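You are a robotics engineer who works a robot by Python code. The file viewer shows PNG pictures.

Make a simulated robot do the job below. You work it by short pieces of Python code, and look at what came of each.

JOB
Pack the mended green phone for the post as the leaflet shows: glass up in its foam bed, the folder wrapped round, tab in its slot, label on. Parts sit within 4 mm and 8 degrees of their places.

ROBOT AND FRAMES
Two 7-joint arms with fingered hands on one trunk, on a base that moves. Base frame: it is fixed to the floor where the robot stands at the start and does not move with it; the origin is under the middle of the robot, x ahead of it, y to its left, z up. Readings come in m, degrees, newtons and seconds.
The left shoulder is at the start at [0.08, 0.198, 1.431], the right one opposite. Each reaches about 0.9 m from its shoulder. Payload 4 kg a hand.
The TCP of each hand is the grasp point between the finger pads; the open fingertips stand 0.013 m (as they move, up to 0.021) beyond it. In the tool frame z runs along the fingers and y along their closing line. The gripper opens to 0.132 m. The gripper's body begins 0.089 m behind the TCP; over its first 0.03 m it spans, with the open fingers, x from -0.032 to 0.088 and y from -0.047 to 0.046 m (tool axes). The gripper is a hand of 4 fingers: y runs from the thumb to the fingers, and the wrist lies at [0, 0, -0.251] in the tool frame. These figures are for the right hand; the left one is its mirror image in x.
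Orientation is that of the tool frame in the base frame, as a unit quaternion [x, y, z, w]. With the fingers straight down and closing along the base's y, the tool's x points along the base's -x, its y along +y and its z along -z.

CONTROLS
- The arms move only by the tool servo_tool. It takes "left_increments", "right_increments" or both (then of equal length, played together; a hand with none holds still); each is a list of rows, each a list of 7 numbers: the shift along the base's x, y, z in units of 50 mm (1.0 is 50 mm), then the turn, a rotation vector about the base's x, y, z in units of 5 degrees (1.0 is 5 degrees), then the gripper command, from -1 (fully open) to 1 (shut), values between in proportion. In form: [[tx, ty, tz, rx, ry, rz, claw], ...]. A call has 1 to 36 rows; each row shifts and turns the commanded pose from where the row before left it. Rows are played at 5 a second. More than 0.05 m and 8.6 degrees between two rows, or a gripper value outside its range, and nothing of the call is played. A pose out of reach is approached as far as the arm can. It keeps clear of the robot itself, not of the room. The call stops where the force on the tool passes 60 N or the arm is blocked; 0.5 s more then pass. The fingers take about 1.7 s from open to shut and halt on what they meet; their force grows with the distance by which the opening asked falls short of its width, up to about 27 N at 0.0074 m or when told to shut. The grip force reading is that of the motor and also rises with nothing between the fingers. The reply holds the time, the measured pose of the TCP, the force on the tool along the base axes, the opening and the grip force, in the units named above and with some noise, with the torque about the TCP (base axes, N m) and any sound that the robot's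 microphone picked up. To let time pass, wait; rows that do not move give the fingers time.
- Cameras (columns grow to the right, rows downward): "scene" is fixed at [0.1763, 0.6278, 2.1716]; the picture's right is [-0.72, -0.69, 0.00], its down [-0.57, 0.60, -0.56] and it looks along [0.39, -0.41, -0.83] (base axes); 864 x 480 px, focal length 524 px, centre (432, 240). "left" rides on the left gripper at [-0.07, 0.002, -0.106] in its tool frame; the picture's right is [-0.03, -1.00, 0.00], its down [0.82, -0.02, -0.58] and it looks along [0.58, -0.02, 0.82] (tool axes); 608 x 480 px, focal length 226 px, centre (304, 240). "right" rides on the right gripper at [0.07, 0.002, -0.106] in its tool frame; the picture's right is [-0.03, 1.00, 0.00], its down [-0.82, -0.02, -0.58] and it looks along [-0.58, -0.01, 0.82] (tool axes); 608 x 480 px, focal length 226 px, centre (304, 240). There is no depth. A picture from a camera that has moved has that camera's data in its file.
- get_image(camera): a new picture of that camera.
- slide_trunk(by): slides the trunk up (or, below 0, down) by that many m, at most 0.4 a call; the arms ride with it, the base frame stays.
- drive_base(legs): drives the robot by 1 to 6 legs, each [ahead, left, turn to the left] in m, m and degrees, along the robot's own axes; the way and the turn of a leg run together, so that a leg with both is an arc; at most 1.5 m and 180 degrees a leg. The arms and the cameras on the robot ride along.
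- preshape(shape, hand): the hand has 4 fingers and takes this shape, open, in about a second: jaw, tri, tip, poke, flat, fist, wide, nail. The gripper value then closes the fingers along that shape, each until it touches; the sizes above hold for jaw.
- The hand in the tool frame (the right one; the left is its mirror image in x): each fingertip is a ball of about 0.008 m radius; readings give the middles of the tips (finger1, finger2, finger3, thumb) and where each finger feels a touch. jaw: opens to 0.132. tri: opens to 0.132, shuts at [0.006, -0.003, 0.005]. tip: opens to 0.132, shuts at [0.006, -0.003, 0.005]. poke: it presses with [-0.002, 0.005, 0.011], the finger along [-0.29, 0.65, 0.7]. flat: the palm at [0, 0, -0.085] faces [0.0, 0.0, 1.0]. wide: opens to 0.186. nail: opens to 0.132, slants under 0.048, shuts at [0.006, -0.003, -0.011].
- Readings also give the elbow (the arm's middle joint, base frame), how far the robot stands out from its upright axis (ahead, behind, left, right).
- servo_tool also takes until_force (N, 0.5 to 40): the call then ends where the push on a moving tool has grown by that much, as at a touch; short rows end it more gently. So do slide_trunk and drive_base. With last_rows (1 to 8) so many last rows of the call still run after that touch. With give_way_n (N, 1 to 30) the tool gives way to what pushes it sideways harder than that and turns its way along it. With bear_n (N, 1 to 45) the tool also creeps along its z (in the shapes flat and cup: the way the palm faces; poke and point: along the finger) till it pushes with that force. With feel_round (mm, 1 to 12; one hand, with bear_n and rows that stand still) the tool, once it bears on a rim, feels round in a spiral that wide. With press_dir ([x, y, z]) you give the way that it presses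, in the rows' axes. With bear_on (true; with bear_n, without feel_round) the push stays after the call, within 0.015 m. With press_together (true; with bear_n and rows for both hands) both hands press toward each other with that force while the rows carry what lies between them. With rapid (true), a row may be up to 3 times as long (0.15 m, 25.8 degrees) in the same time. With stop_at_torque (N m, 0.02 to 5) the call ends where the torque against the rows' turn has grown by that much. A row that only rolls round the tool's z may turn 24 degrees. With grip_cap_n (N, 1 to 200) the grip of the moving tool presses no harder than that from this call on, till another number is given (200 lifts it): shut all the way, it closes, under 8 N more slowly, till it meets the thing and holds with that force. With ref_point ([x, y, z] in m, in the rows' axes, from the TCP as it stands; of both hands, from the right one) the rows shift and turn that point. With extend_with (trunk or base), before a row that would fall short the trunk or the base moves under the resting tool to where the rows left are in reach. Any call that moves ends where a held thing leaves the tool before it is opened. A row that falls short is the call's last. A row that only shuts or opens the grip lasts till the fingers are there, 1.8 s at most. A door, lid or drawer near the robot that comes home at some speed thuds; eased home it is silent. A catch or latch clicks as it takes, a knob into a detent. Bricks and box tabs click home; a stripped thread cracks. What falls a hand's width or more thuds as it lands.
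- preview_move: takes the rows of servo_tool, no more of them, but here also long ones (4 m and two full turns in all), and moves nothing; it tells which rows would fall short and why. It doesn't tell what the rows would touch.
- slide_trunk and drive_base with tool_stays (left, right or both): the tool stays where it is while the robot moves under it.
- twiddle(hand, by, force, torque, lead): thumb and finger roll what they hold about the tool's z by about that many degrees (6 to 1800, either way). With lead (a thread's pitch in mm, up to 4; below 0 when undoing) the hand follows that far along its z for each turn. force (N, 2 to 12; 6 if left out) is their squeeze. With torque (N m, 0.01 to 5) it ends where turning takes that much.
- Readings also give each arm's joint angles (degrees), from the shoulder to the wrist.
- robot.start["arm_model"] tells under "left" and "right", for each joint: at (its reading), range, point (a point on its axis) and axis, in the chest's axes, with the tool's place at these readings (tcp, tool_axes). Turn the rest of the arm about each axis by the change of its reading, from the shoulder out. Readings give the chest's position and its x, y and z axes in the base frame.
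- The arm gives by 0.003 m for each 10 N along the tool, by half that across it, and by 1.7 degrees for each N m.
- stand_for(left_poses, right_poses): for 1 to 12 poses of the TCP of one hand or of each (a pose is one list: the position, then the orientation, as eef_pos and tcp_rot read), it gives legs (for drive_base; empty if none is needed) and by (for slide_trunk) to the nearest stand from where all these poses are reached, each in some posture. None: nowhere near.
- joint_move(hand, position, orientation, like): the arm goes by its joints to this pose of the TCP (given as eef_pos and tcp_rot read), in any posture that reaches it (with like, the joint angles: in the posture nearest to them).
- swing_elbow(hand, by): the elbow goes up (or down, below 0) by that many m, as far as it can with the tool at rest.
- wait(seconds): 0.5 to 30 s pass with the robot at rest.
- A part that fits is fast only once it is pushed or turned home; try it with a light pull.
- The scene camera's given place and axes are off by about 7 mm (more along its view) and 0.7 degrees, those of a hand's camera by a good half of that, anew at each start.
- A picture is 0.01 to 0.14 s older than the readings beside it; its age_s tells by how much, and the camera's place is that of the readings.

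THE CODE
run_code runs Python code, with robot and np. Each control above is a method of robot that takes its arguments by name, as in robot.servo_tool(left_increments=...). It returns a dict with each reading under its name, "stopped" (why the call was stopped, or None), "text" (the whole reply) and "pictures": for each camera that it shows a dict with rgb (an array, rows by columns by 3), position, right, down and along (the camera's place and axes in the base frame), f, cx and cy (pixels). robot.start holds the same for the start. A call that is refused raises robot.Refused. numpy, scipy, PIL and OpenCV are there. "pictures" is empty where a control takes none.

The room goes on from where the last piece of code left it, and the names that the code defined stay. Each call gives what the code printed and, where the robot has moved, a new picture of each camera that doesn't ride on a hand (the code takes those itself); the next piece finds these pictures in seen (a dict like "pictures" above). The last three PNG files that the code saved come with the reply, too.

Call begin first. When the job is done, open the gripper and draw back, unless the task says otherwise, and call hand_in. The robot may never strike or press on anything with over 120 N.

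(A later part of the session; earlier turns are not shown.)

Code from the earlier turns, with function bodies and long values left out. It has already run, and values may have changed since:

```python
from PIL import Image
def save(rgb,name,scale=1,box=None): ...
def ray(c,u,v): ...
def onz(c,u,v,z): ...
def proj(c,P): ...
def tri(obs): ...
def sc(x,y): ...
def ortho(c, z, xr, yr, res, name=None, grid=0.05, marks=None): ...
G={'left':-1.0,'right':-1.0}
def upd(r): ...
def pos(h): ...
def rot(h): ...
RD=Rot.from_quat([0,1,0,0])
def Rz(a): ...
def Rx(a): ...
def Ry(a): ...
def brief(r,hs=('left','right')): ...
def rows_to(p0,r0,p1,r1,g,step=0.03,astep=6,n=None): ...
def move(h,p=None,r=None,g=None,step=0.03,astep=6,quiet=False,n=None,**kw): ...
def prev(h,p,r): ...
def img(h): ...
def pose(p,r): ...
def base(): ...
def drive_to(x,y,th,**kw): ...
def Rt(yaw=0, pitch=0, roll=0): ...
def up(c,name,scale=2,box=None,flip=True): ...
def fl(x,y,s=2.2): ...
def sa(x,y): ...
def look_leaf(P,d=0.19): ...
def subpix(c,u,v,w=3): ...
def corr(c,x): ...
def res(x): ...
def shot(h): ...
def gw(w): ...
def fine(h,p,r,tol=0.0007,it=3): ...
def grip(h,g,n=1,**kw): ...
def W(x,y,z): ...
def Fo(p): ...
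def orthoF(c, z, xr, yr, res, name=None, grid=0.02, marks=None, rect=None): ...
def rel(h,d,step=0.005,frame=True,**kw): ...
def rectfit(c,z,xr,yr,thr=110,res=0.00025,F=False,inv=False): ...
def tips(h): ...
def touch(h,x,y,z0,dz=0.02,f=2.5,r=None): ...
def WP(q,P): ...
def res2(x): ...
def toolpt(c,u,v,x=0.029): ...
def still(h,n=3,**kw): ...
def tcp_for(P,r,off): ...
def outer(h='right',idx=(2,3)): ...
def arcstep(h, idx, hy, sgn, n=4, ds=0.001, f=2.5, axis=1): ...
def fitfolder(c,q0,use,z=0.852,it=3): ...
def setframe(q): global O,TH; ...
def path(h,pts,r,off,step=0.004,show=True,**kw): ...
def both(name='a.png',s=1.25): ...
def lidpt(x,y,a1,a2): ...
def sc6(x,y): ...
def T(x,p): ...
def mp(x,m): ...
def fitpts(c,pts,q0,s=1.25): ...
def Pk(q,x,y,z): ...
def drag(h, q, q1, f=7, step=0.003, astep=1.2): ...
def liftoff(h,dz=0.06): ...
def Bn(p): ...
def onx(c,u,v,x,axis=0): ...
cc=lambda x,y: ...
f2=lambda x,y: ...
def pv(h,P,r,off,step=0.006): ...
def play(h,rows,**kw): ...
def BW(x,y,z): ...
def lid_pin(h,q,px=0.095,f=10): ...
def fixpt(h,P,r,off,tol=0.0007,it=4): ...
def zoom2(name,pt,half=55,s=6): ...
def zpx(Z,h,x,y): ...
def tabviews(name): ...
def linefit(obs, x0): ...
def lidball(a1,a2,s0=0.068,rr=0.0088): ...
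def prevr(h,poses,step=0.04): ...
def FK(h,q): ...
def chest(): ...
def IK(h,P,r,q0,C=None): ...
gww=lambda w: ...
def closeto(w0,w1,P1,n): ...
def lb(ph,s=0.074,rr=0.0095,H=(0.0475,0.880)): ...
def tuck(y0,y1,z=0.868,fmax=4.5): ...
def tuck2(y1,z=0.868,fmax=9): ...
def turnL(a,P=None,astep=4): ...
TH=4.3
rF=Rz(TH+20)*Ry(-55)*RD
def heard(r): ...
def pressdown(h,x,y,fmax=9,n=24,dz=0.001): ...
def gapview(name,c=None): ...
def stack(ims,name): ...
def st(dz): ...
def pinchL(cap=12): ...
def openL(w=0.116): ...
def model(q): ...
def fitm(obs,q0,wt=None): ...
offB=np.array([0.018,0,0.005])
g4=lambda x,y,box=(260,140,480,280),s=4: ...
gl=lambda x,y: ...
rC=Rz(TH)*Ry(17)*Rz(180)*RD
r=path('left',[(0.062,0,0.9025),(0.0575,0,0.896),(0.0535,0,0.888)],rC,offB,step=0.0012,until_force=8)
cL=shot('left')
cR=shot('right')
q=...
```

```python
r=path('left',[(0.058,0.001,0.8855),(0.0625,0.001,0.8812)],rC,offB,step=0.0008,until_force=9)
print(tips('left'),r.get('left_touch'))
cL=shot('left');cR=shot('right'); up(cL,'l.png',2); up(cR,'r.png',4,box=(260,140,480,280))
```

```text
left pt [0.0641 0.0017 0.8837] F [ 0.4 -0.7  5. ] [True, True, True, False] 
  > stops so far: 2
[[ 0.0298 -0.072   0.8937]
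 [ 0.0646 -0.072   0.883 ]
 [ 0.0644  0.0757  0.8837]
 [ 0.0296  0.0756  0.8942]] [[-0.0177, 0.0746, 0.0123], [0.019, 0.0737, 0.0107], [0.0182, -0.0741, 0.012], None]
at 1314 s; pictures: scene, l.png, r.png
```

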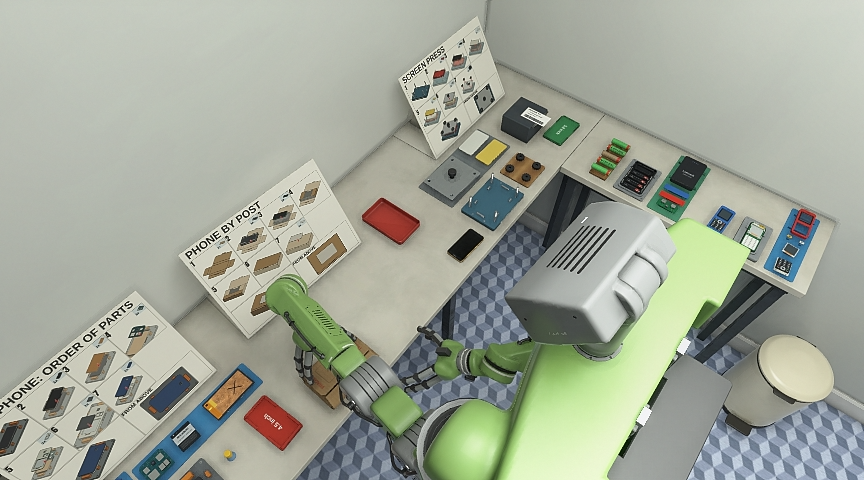

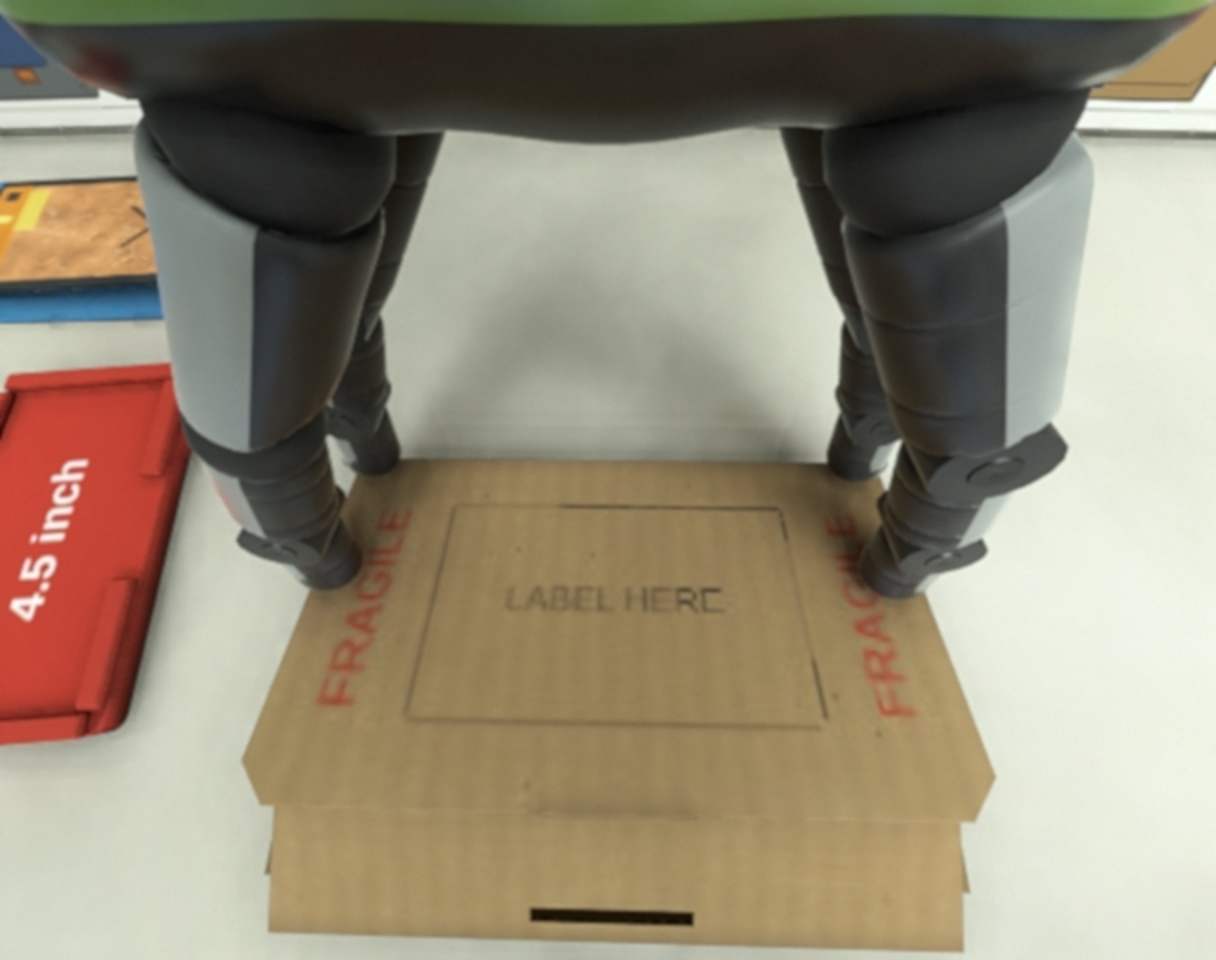

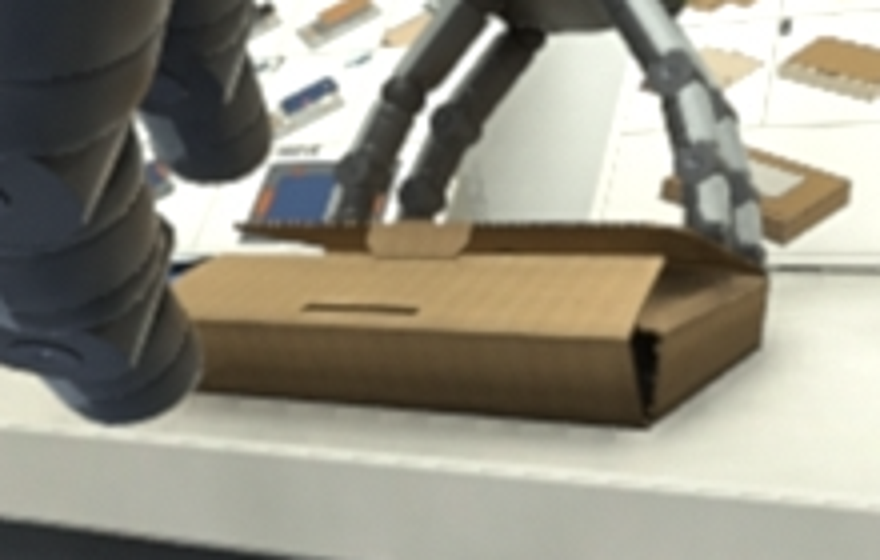

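```python
q=fitm([(cL,dict(TfL=(269,931),TfR=(963,951),CbL=(242,762),CbR=(996,775),EbL=(260,804),EbR=(976,821))),
        (cR,dict(BfR=g4(646,427),TfR=g4(631,339),EfR=g4(665,255),EfL=g4(215,256),TbR=g4(765,274),CbL=g4(235,228),EbR=g4(683,229),TtL=g4(378,257),TtR=g4(455,257)))],[0,0,0,65,149,55,163,89])
print({k:Fo(v) for k,v in model(q).items() if k[-1]=='L'})
print([Fo(onz(cL,*f2(600,461),z)) for z in (0.874,0.876)])
```

```text
pose [-0.0007  0.0004  0.0739] front wall 71 upper 85 | back wall 55 upper 108 lid 163 | tab 94 res 8.2
{'BfL': array([-0.05  ,  0.0839,  0.8515]), 'TfL': array([-0.0585,  0.0834,  0.8761]), 'EfL': array([-0.0266,  0.0796,  0.8905]), 'BbL': array([0.0484, 0.084 , 0.8515]), 'TbL': array([0.0643, 0.0835, 0.8746]), 'CbL': array([-0.0165,  0.0834,  0.8991]), 'EbL': array([-0.0242,  0.0759,  0.9014]), 'TtL': array([-0.0268,  0.0144,  0.8897])}
[array([0.0656, 0.0064, 0.874 ]), array([0.0648, 0.0063, 0.876 ])]
at 1314 s; pictures: none, as the robot has not moved
```

```python
r=path('left',[(0.0645,0.001,0.8805)],rC,offB,step=0.0006,until_force=5)
print(tips('left'),r.get('left_touch'))
r=upd(robot.wait(seconds=6))
cL=shot('left');cR=shot('right'); up(cL,'l0.png',2)
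print([Fo(onz(cL,*f2(600,461),z)) for z in (0.873,)])
r=path('left',[(0.061,0.001,0.887),(0.059,0.001,0.895),(0.06,0.001,0.915)],rC,offB,step=0.0015)
path('left',[(0.05,0,0.975)],rC,offB,step=0.012)
rB=Rz(TH+180)*RD
move('left',W(-0.02,0.0,1.0),rB,step=0.015,quiet=True)
cL1=cL
cL=shot('left');cR=shot('right'); up(cL,'l.png',4,box=(180,90,430,260)); up(cR,'r.png',4,box=(260,140,480,280))
```

```text
left pt [0.0641 0.0005 0.8819] F [1.8 1.  7.1] [True, True, True, True] 
  > stops so far: 2
[[ 0.0299 -0.0732  0.892 ]
 [ 0.0647 -0.0732  0.8814]
 [ 0.0642  0.0745  0.8818]
 [ 0.0294  0.0744  0.8923]] [[-0.0182, 0.0749, 0.0119], [0.0192, 0.0745, 0.0117], [0.019, -0.0741, 0.0105], [-0.0176, -0.0736, 0.0117]]
[array([0.0664, 0.0047, 0.873 ])]
left pt [0.0588 0.002  0.9105] F [ 1.2 -0.3 -0.4] [] 
  > stops so far: 2
left pt [ 0.0493 -0.0029  0.9752] F [-0.6 -0.1 -0.4] [] 
  > stops so far: 2
at 1330 s; pictures: scene, l0.png, l.png, r.png
```

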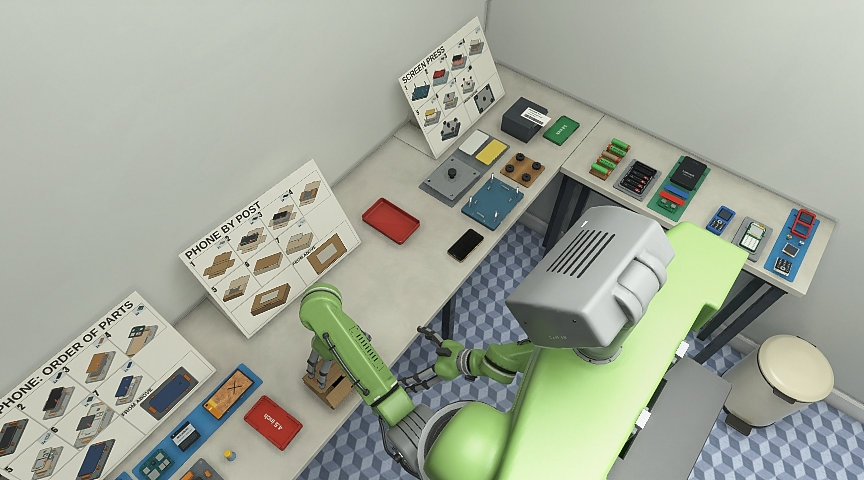

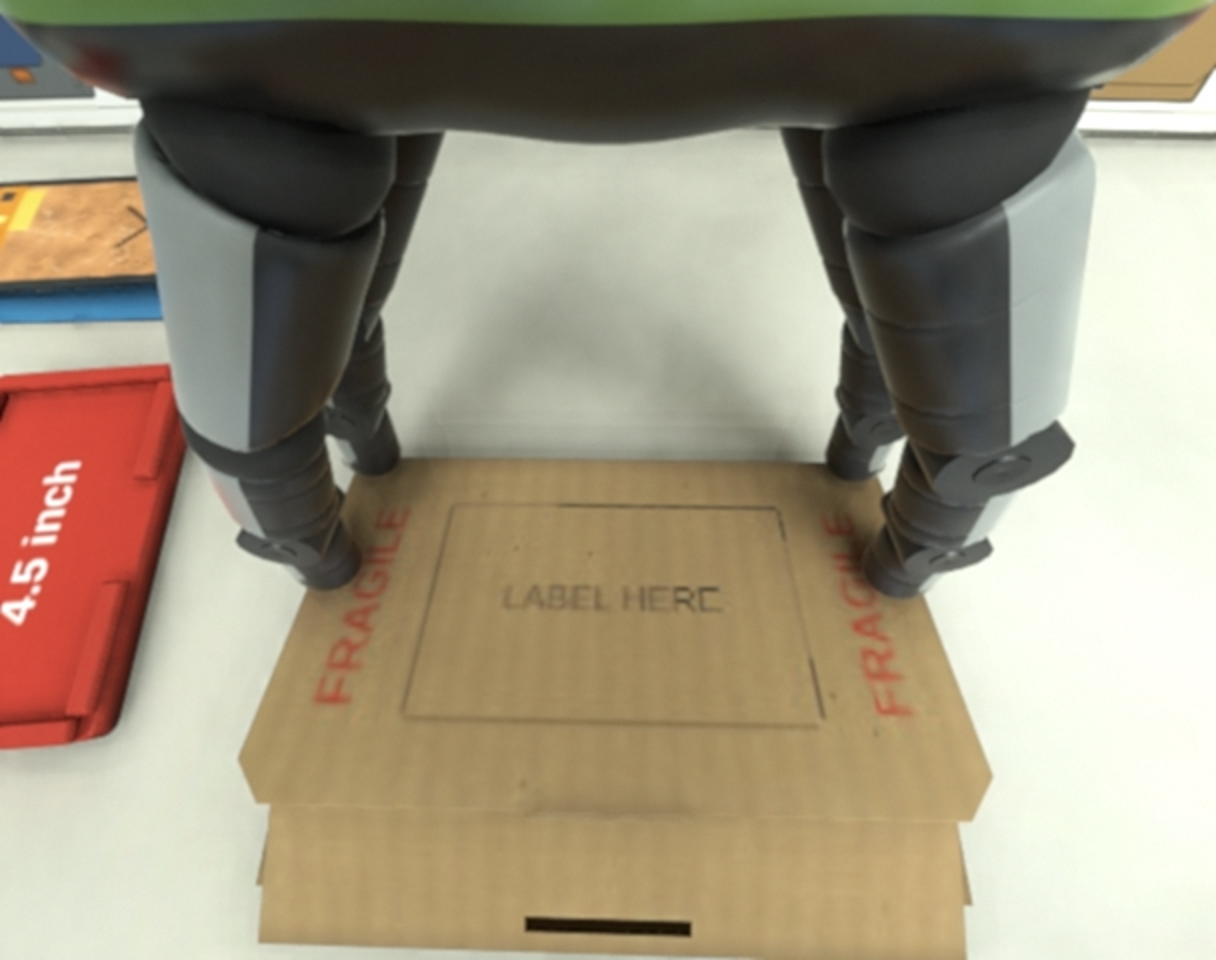

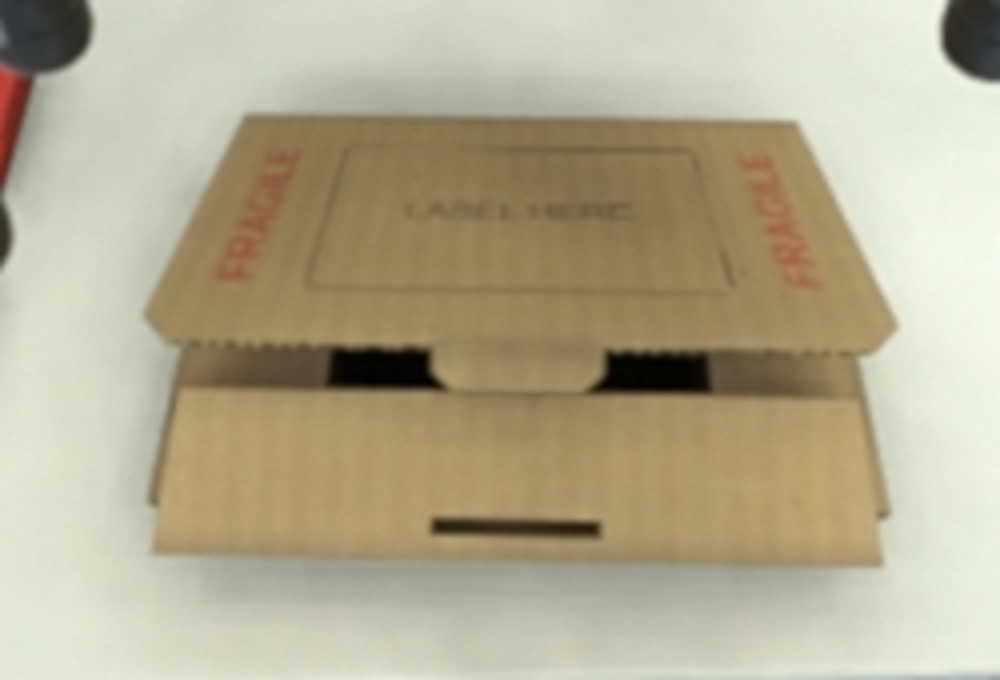

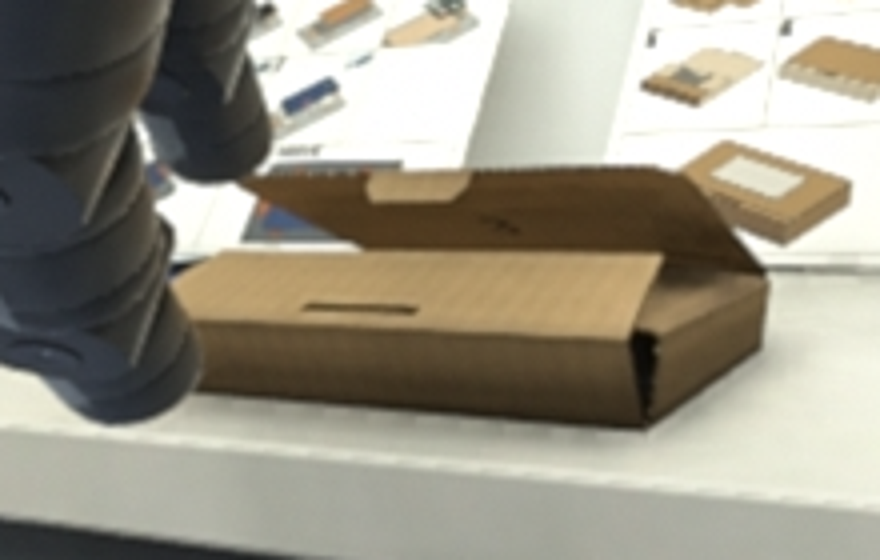

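```python
q=fitm([(cL,dict(TfL=gl(152,553),TfR=gl(884,567),EfL=gl(178,388),EfR=gl(858,401),TbL=gl(247,114),TbR=gl(796,122),CbL=gl(144,316),CbR=gl(898,327),EbL=gl(165,341),EbR=gl(874,354),TtL=gl(451,392),TtR=gl(585,394))),
        (cR,dict(BfR=g4(645,430),TfR=g4(630,339),EfR=g4(664,254),EfL=g4(220,252),TbR=g4(765,274),CbR=g4(684,175),EbR=g4(655,167),TtL=g4(375,203),TtR=g4(455,202)))],[0,0,0,68,150,66,150,89])
print({k:Fo(v) for k,v in model(q).items() if k[-1]=='L'})
```

```text
pose [-0.0026 -0.0012 -0.0929] front wall 71 upper 83 | back wall 67 upper 88 lid 155 | tab 85 res 1.9
{'BfL': array([-0.0517,  0.0824,  0.8515]), 'TfL': array([-0.0602,  0.0819,  0.8761]), 'EfL': array([-0.0288,  0.078 ,  0.8916]), 'BbL': array([0.0467, 0.0822, 0.8515]), 'TbL': array([0.0577, 0.0817, 0.8773]), 'CbL': array([-0.0187,  0.0818,  0.9132]), 'EbL': array([-0.026 ,  0.0743,  0.9166]), 'TtL': array([-0.0321,  0.0129,  0.9062])}
at 1330 s; pictures: none, as the robot has not moved
```

```python
setframe([-0.0015,-0.0008,-0.1])
rH=Rz(TH+90)*RD
move('left',W(0.001,0.045,0.99),rH,step=0.015,astep=7,quiet=True)
move('right',W(-0.125,-0.07,0.915),rF,step=0.015,quiet=True)
fine('left',W(0.001,0.045,0.925),rH,it=2)
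r=move('left',W(0.001,0.045,0.8725),rH,step=0.004,until_force=2.5,quiet=True)
fine('left',W(0.001,0.045,0.8725),rH,it=2)
ims=[]
def rv_(): 
    c=shot('right'); u,v=proj(c,W(-0.04,-0.02,0.885)); u=int(u);v=int(v)
    return Image.fromarray(c['rgb']).crop((u-80,v-40,u+80,v+40)).resize((960,480),Image.BICUBIC).rotate(180)
for ws in ((0.126,0.121,0.116,0.112),(0.108,0.105)):
    G['left']=gw(ws[-1])
    r=play('left',[[0]*6+[gw(w)] for w in ws]+[[0]*6+[G['left']]]*3,grip_cap_n=10); print(r['left_grip_width'],r['left_grip_force'],[t is not None for t in (r.get('left_touch') or [])],heard(r),r['stopped'] or '')
    ims.append(rv_())
stack(ims,'g.png'); cL=shot('left'); up(cL,'l.png',2)
```

```text
frame [0.674  0.4389 0.    ] 3.55
left [0.6717 0.4838 0.9241] rpy [-0.5  0.3 93.6] F [-0.2, 0.2, 0.1] w 0.1318 gf 0.0
  > left joints allow a turn about the tool's z of: [130.0, -240.0]
  > stops so far: 2
left [0.6735 0.483  0.8717] rpy [-0.  -0.2 93.5] F [0.5, 0.2, -0.4] w 0.1318 gf 0.0
  > left joints allow a turn about the tool's z of: [140.0, -220.0]
  > stops so far: 2
0.1084 0.1 [True, True, True, True] [] 
0.1051 0.8 [True, True, False, True] []
at 1346 s; pictures: scene, g.png, l.png
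```

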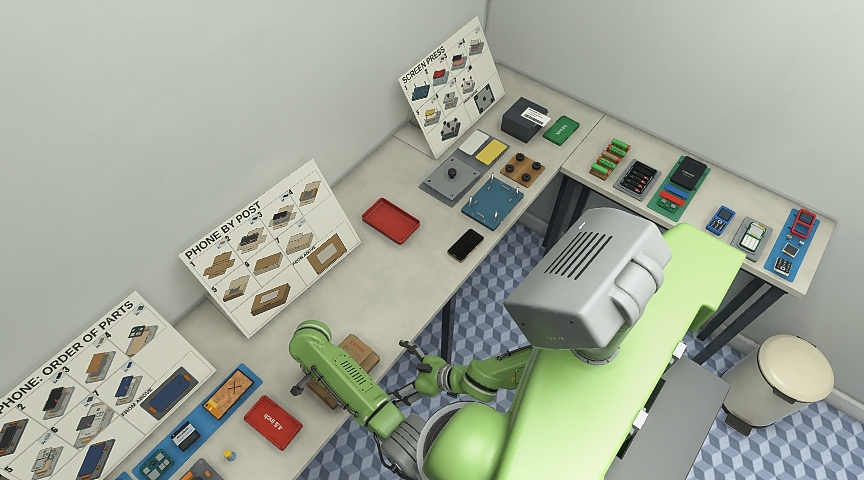

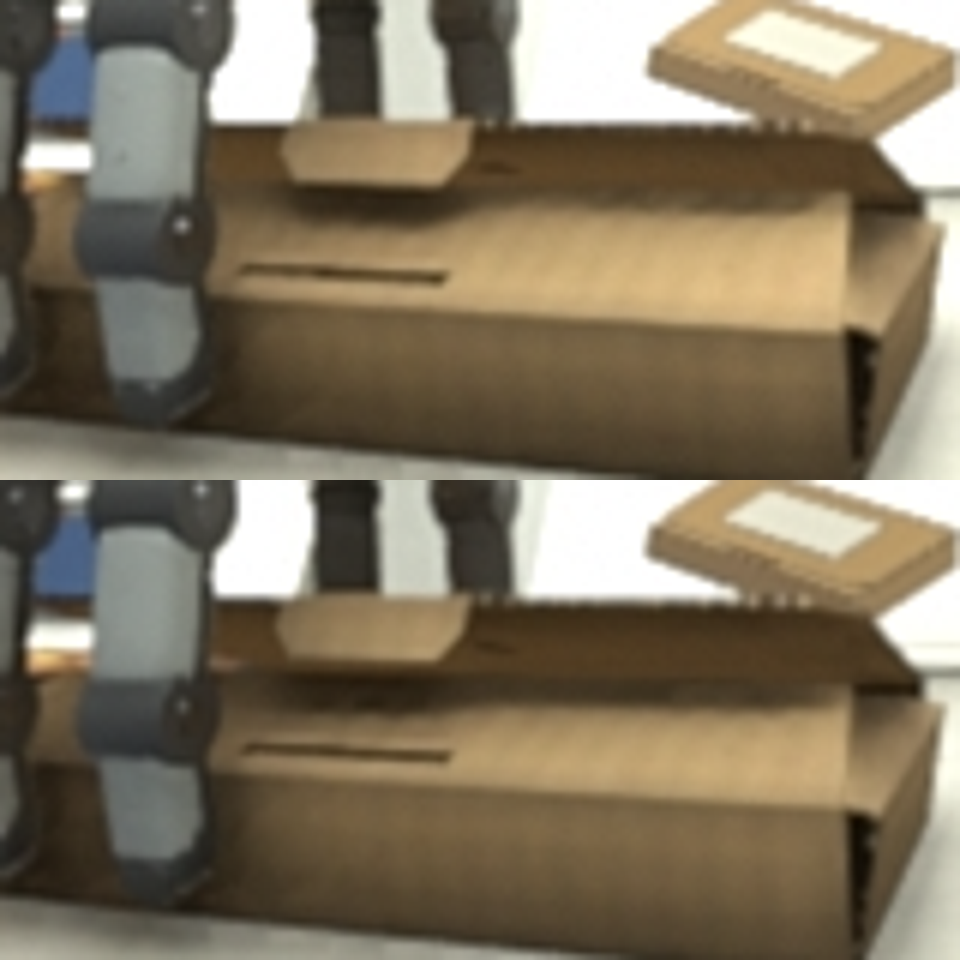

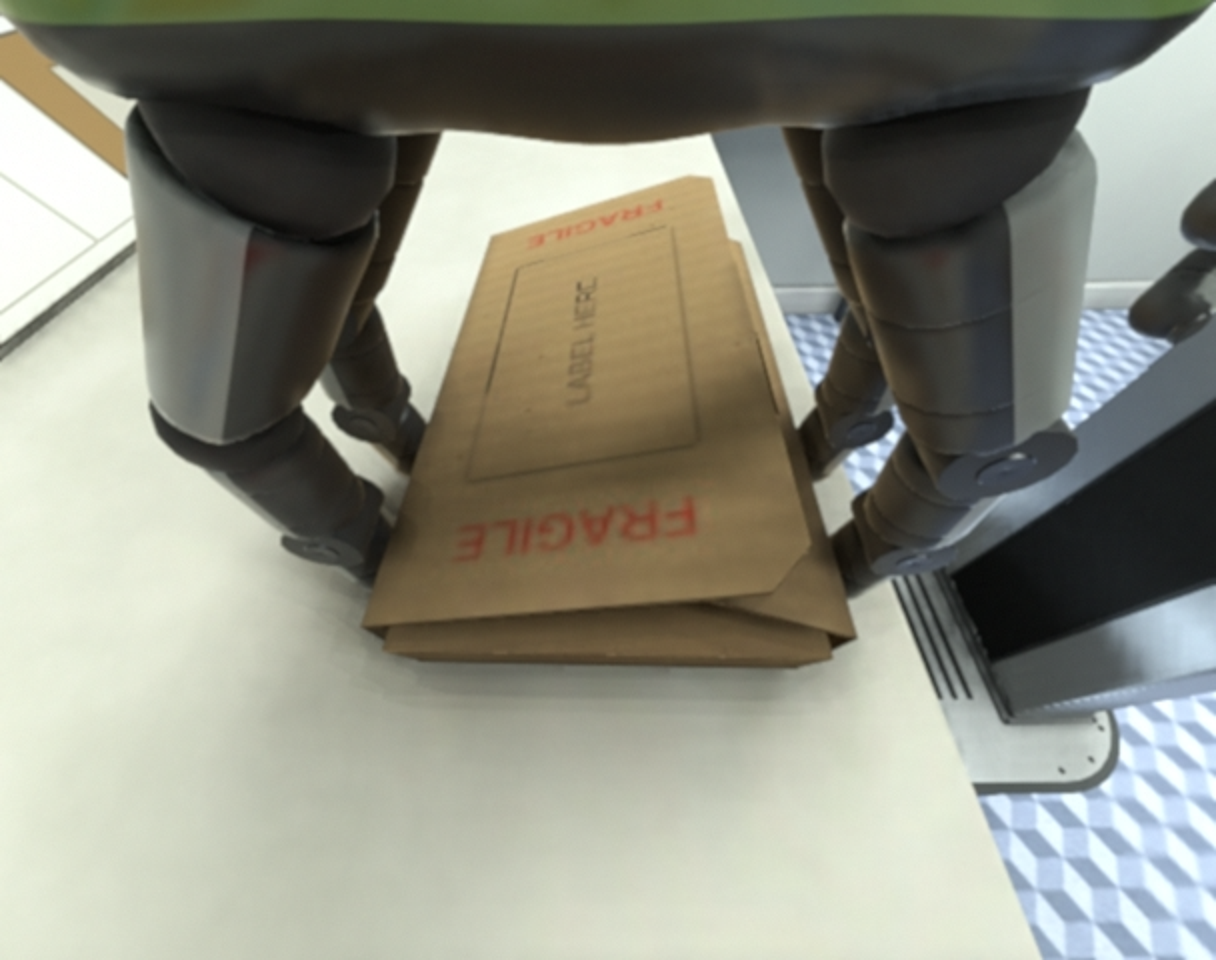

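```python
ims=[]
for ws in ((0.1015,),(0.098,)):
    G['left']=gw(ws[-1])
    r=play('left',[[0]*6+[gw(w)] for w in ws]+[[0]*6+[G['left']]]*4,grip_cap_n=10); print(r['left_grip_width'],r['left_grip_force'],[t is not None for t in (r.get('left_touch') or [])],heard(r),r['stopped'] or '')
    ims.append(rv_())
stack(ims,'g.png'); cL=shot('left'); up(cL,'l.png',2)
```

```text
0.1027 8.3 [True, True, True, True] [] 
0.1 7.4 [True, True, True, True] []
at 1349 s; pictures: scene, g.png, l.png
```

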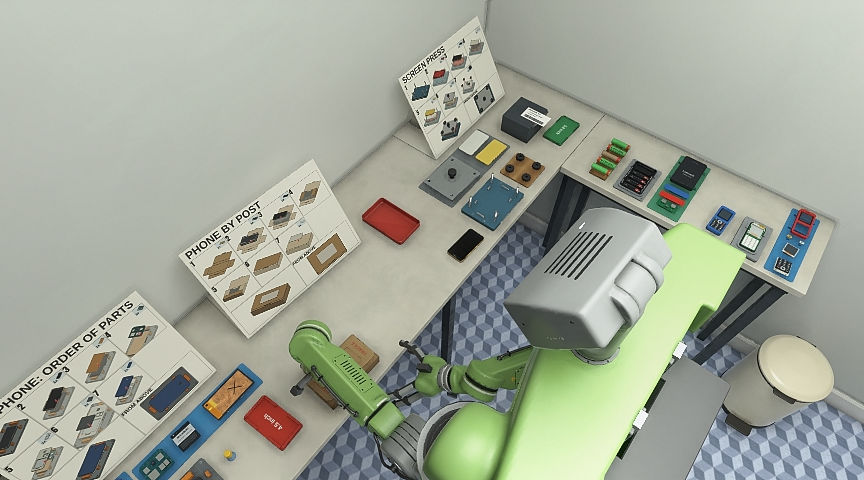

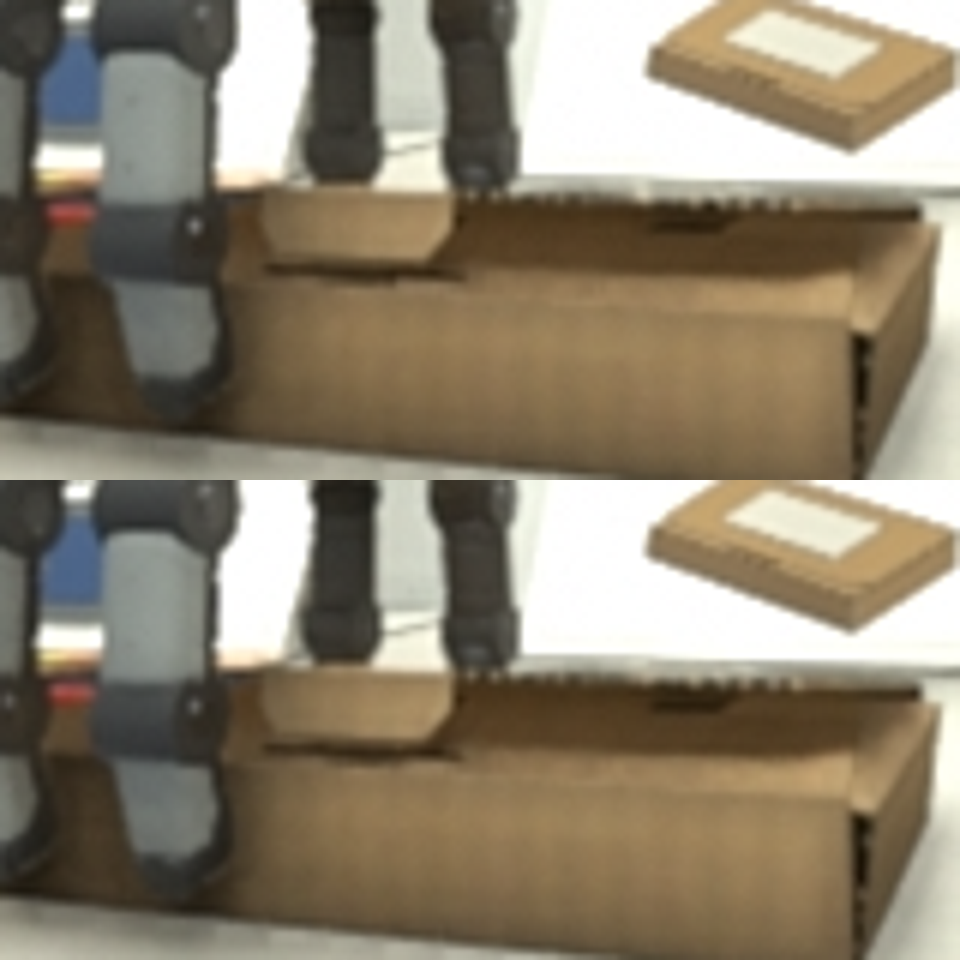

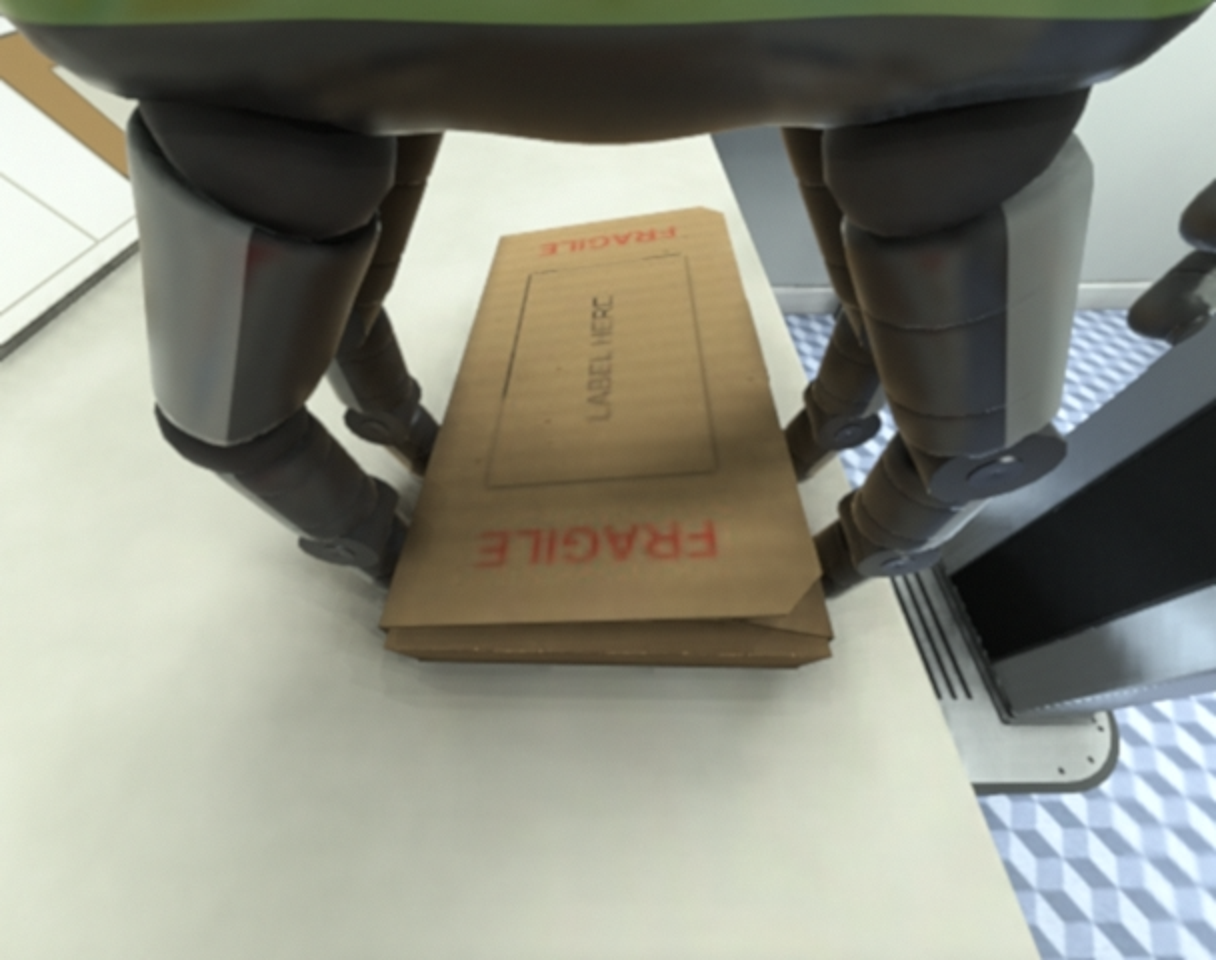

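```python
ims=[]
for ws in ((0.094,),(0.088,)):
    G['left']=gw(ws[-1])
    r=play('left',[[0]*6+[gw(w)] for w in ws]+[[0]*6+[G['left']]]*4,grip_cap_n=14); print(r['left_grip_width'],r['left_grip_force'],[t is not None for t in (r.get('left_touch') or [])],heard(r),r['stopped'] or '')
    ims.append(rv_())
stack(ims,'g.png'); cL=shot('left'); up(cL,'l.png',2)
```

```text
0.0979 14.2 [True, True, True, True] [] 
0.0979 14.3 [True, True, True, True] []
at 1351 s; pictures: scene, g.png, l.png
```

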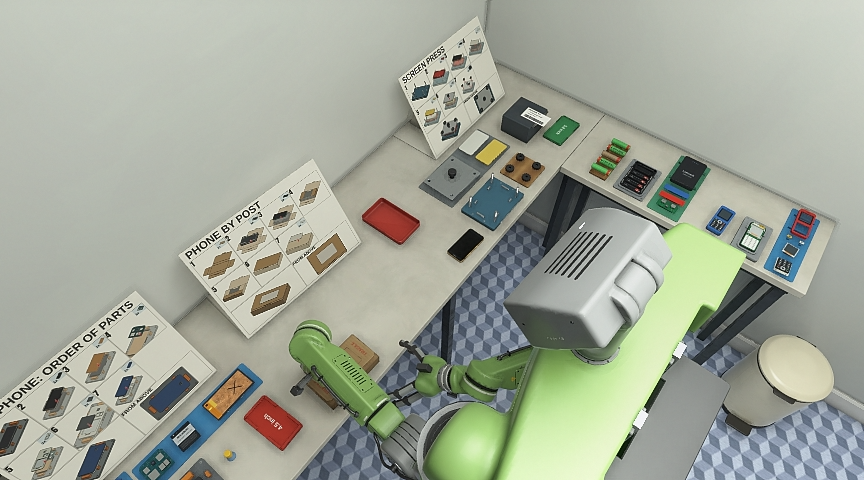

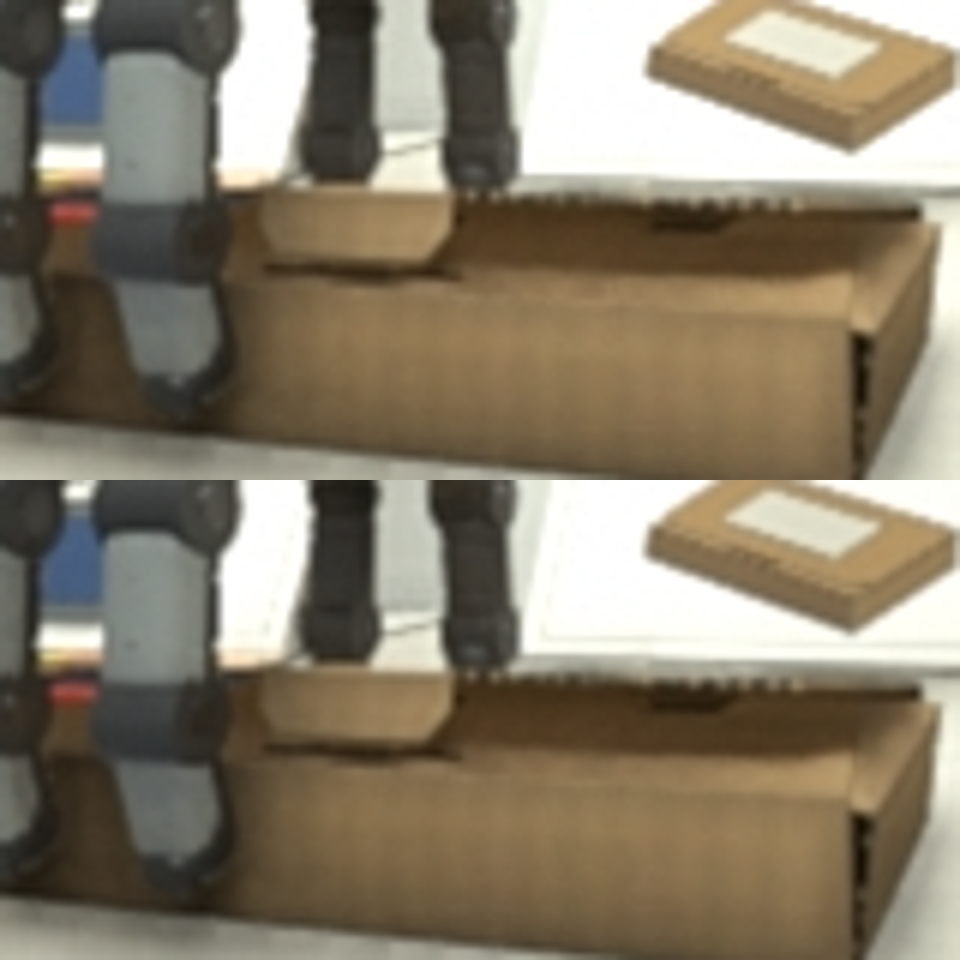

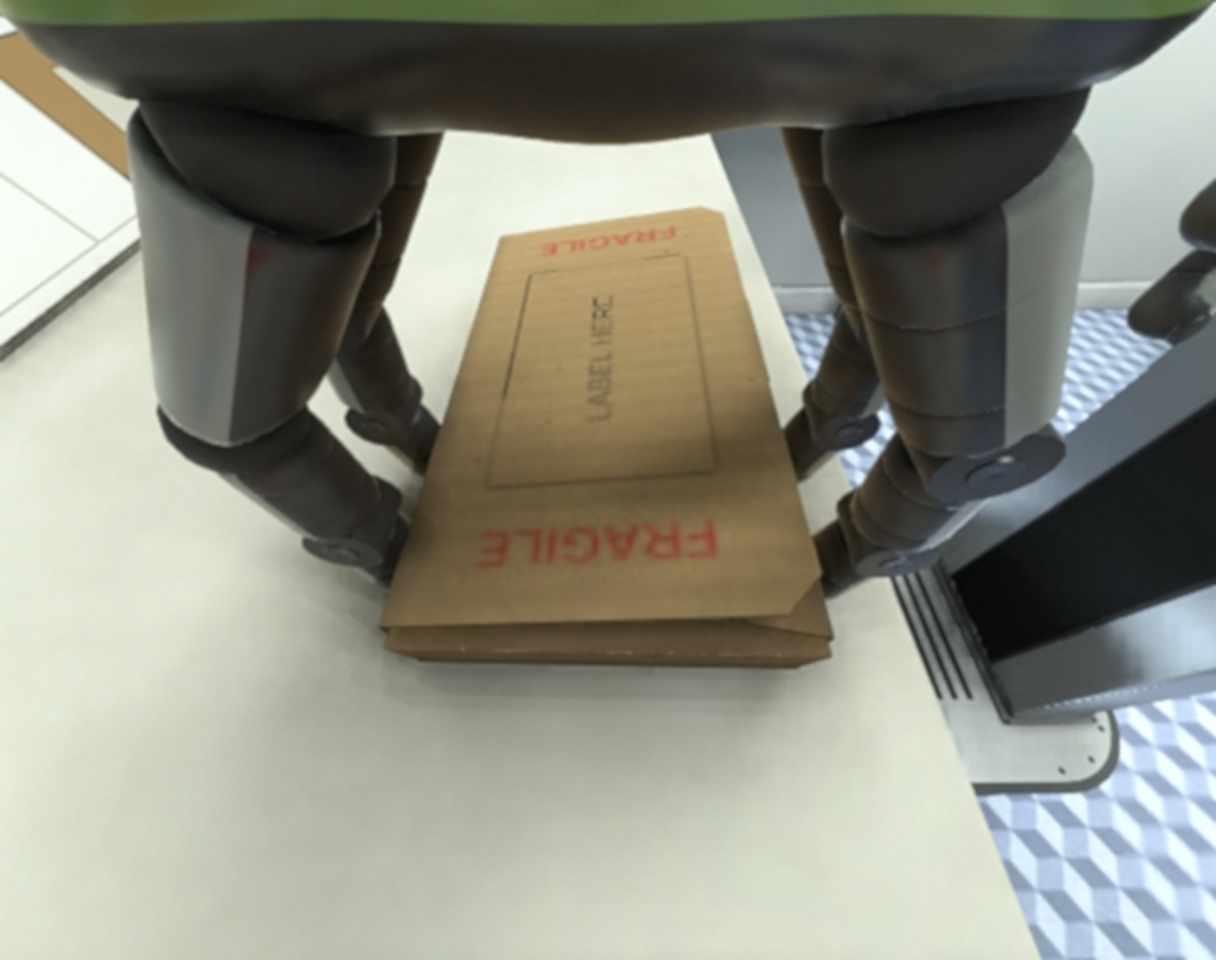

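```python
G['left']=gw(0.094); play('left',[[0]*6+[G['left']]]*2,grip_cap_n=10)
rG=Rz(TH+20)*Ry(-32)*RD
offG=np.array([0.018,0,0.005])
grip('right',gw(0.02))
pv('right',(-0.028,-0.055,0.915),rG,offG,step=0.02)
r=path('right',[(-0.07,-0.07,0.925)],rG,offG,step=0.012,until_force=3)
r=path('right',[(-0.028,-0.055,0.912)],rG,offG,step=0.005,until_force=2.5)
print(tips('right'))
cR=shot('right'); up(cR,'r.png',2); 
u,v=proj(cR,W(-0.044,0,0.882)); u=int(u);v=int(v); up(cR,'z1.png',8,box=(u-60,v-40,u+60,v+40))
```

```text
right [0.5531 0.3606 0.916 ] rpy [  0.2 -54.7  24.2] F [-0.3, -0.5, -0.5] w 0.0202 gf 0.1
  > right joints allow a turn about the tool's z of: [50.0, -290.0]
  > stops so far: 2
6 every row is in reach
right pt [-0.0723 -0.0709  0.9239] F [ 0.3 -1.1 -0.5] [] 
  > stops so far: 2
right pt [-0.0274 -0.055   0.9119] F [ 0.8 -0.4  0.7] [] 
  > stops so far: 2
[[-0.0333 -0.0388  0.9119]
 [-0.0053 -0.028   0.9311]
 [ 0.0079 -0.0618  0.9306]
 [-0.0217 -0.0712  0.9118]]
at 1361 s; pictures: scene, r.png, z1.png
```

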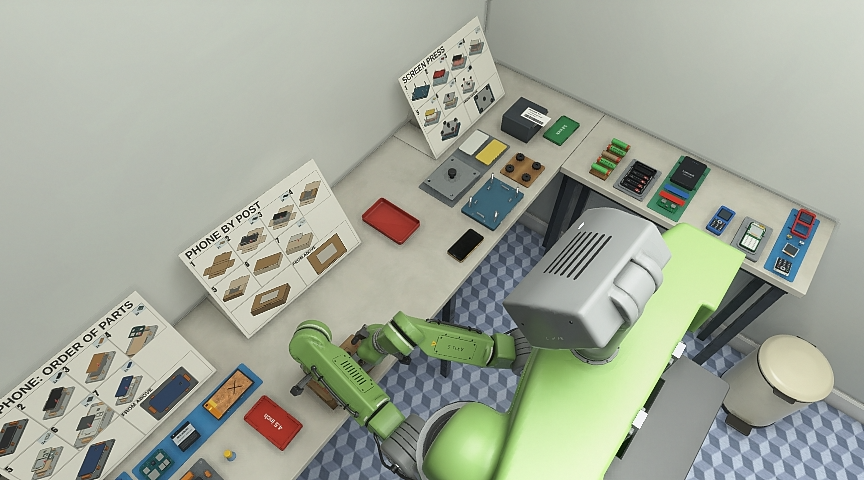

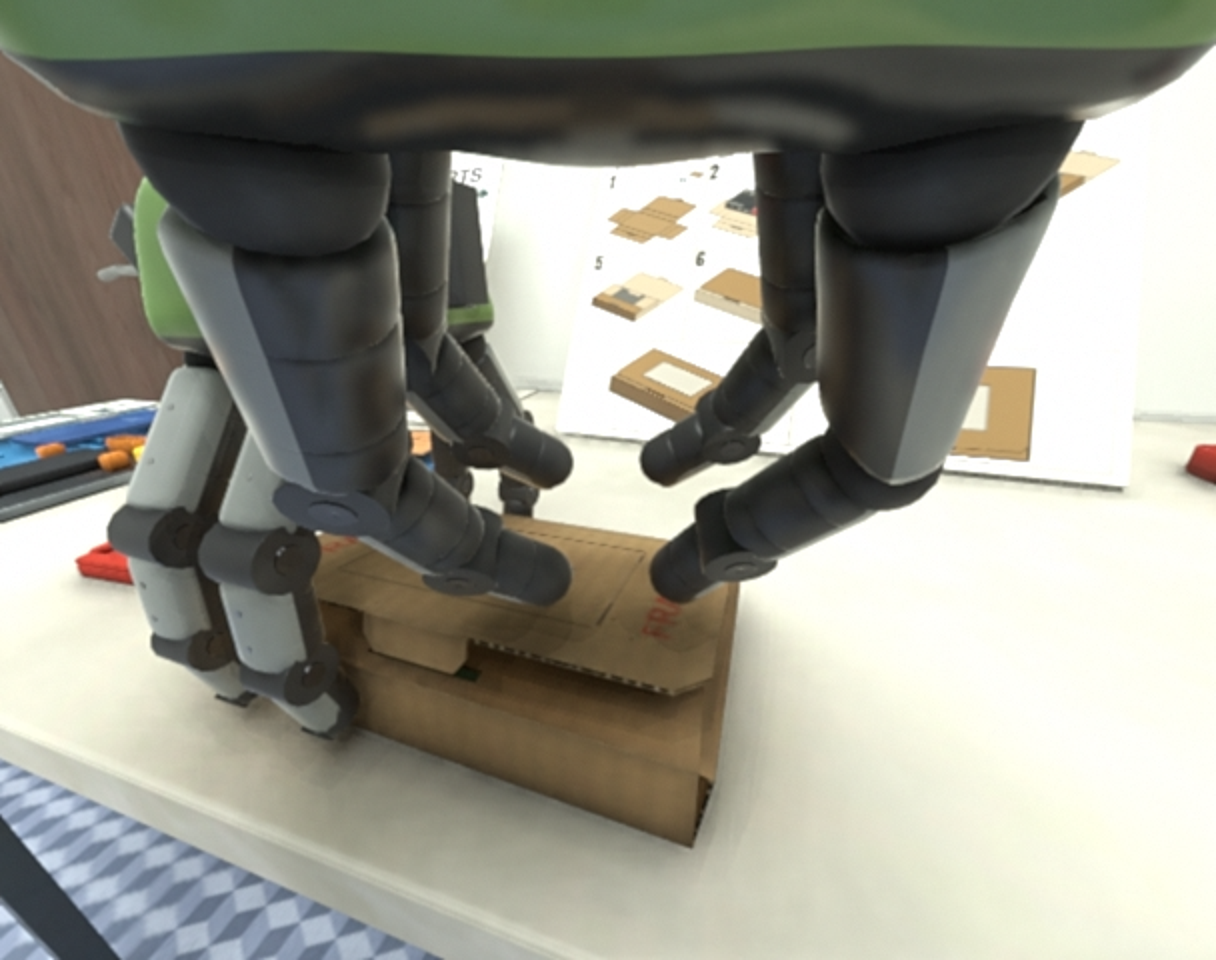

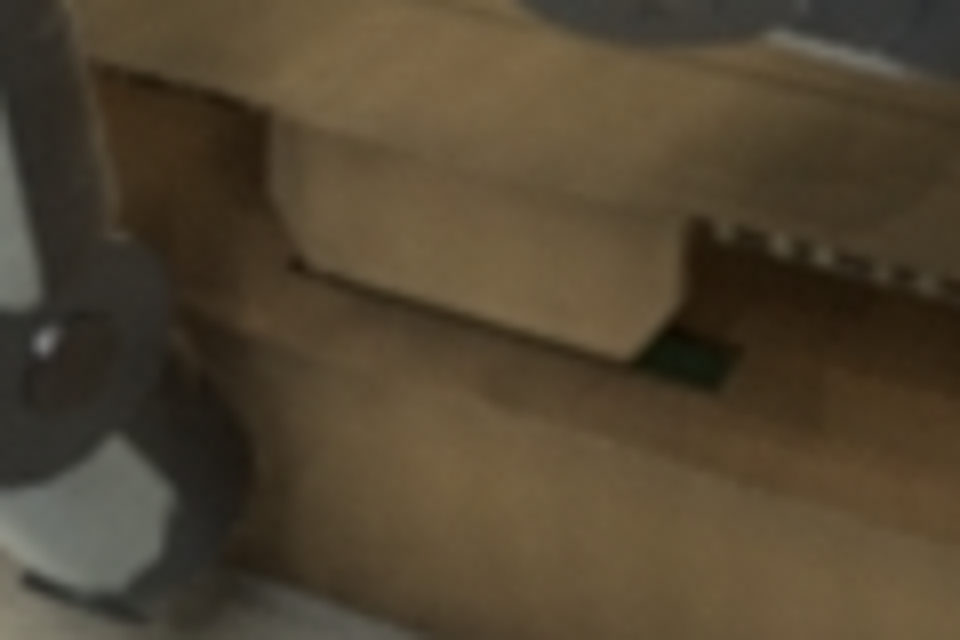

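```python
r=path('right',[(-0.028,-0.055,0.901)],rG,offG,step=0.002,until_force=2.5)
r=path('right',[(-0.029,-0.055,0.894)],rG,offG,step=0.001,until_force=2.5)
print(r.get('right_touch'))
cR=shot('right'); u,v=proj(cR,W(-0.044,0,0.882)); u=int(u);v=int(v); up(cR,'z1.png',8,box=(u-60,v-40,u+60,v+40))
```

```text
right pt [-0.0273 -0.0534  0.9013] F [-0.8 -0.5 -0.1] [] 
  > stops so far: 2
right pt [-0.028  -0.055   0.8988] F [-0.5  0.5 -0.4] [] stopped in row 6 (right hand): the force on the tool changed by as much as was asked; the commanded pose now lies on the row's line, as far along as the tool got
  > stops so far: 2
  > stopped in row 6 (right hand): the force on the tool changed by as much as was asked; the commanded pose now lies on the row's line, as far along as the tool got
None
at 1364 s; pictures: scene, z1.png
```

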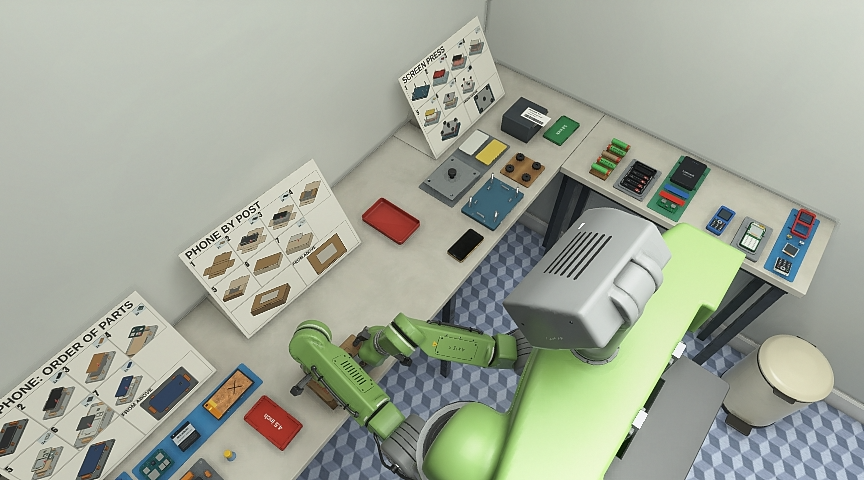

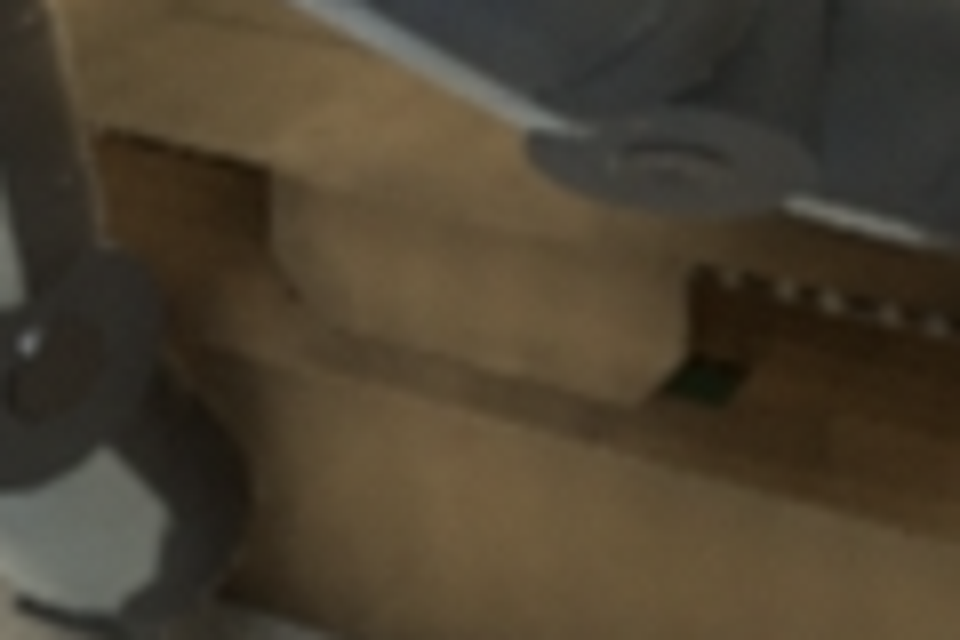

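```python
def zt():
    c=shot('right'); u,v=proj(c,W(-0.044,0,0.882)); u=int(u);v=int(v)
    a=np.asarray(c['rgb']).astype(float)[v-28:v+28,u-60:u+60]; a=np.clip(a*1.6,0,255).astype(np.uint8)
    return Image.fromarray(a).resize((960,448),Image.BICUBIC).rotate(180)
r=still('right',6,bear_n=1.2,bear_on=True,press_dir=[0,0,-1]); print(Fo(pos('right')+rot('right').apply(offG)),r['right_force'],r['stopped'] or '',heard(r))
ims=[zt()]
for w in (0.1005,0.1038):
    G['left']=gw(w)
    r=play('left',[[0]*6+[G['left']]]*5); print(r['left_grip_width'],r['left_grip_force'],Fo(pos('right')+rot('right').apply(offG)),r['right_force'],heard(r),r['stopped'] or '')
    ims.append(zt())
stack(ims,'g.png')
```

```text
[-0.0277 -0.055   0.8985] [-0.3, 0.2, 2.1]  []
0.1041 6.2 [-0.0283 -0.0546  0.8984] [-0.2, 1.0, 0.1] [] 
0.1047 0.1 [-0.0272 -0.0533  0.8984] [-0.3, -0.3, 0.5] []
at 1369 s; pictures: scene, g.png
```

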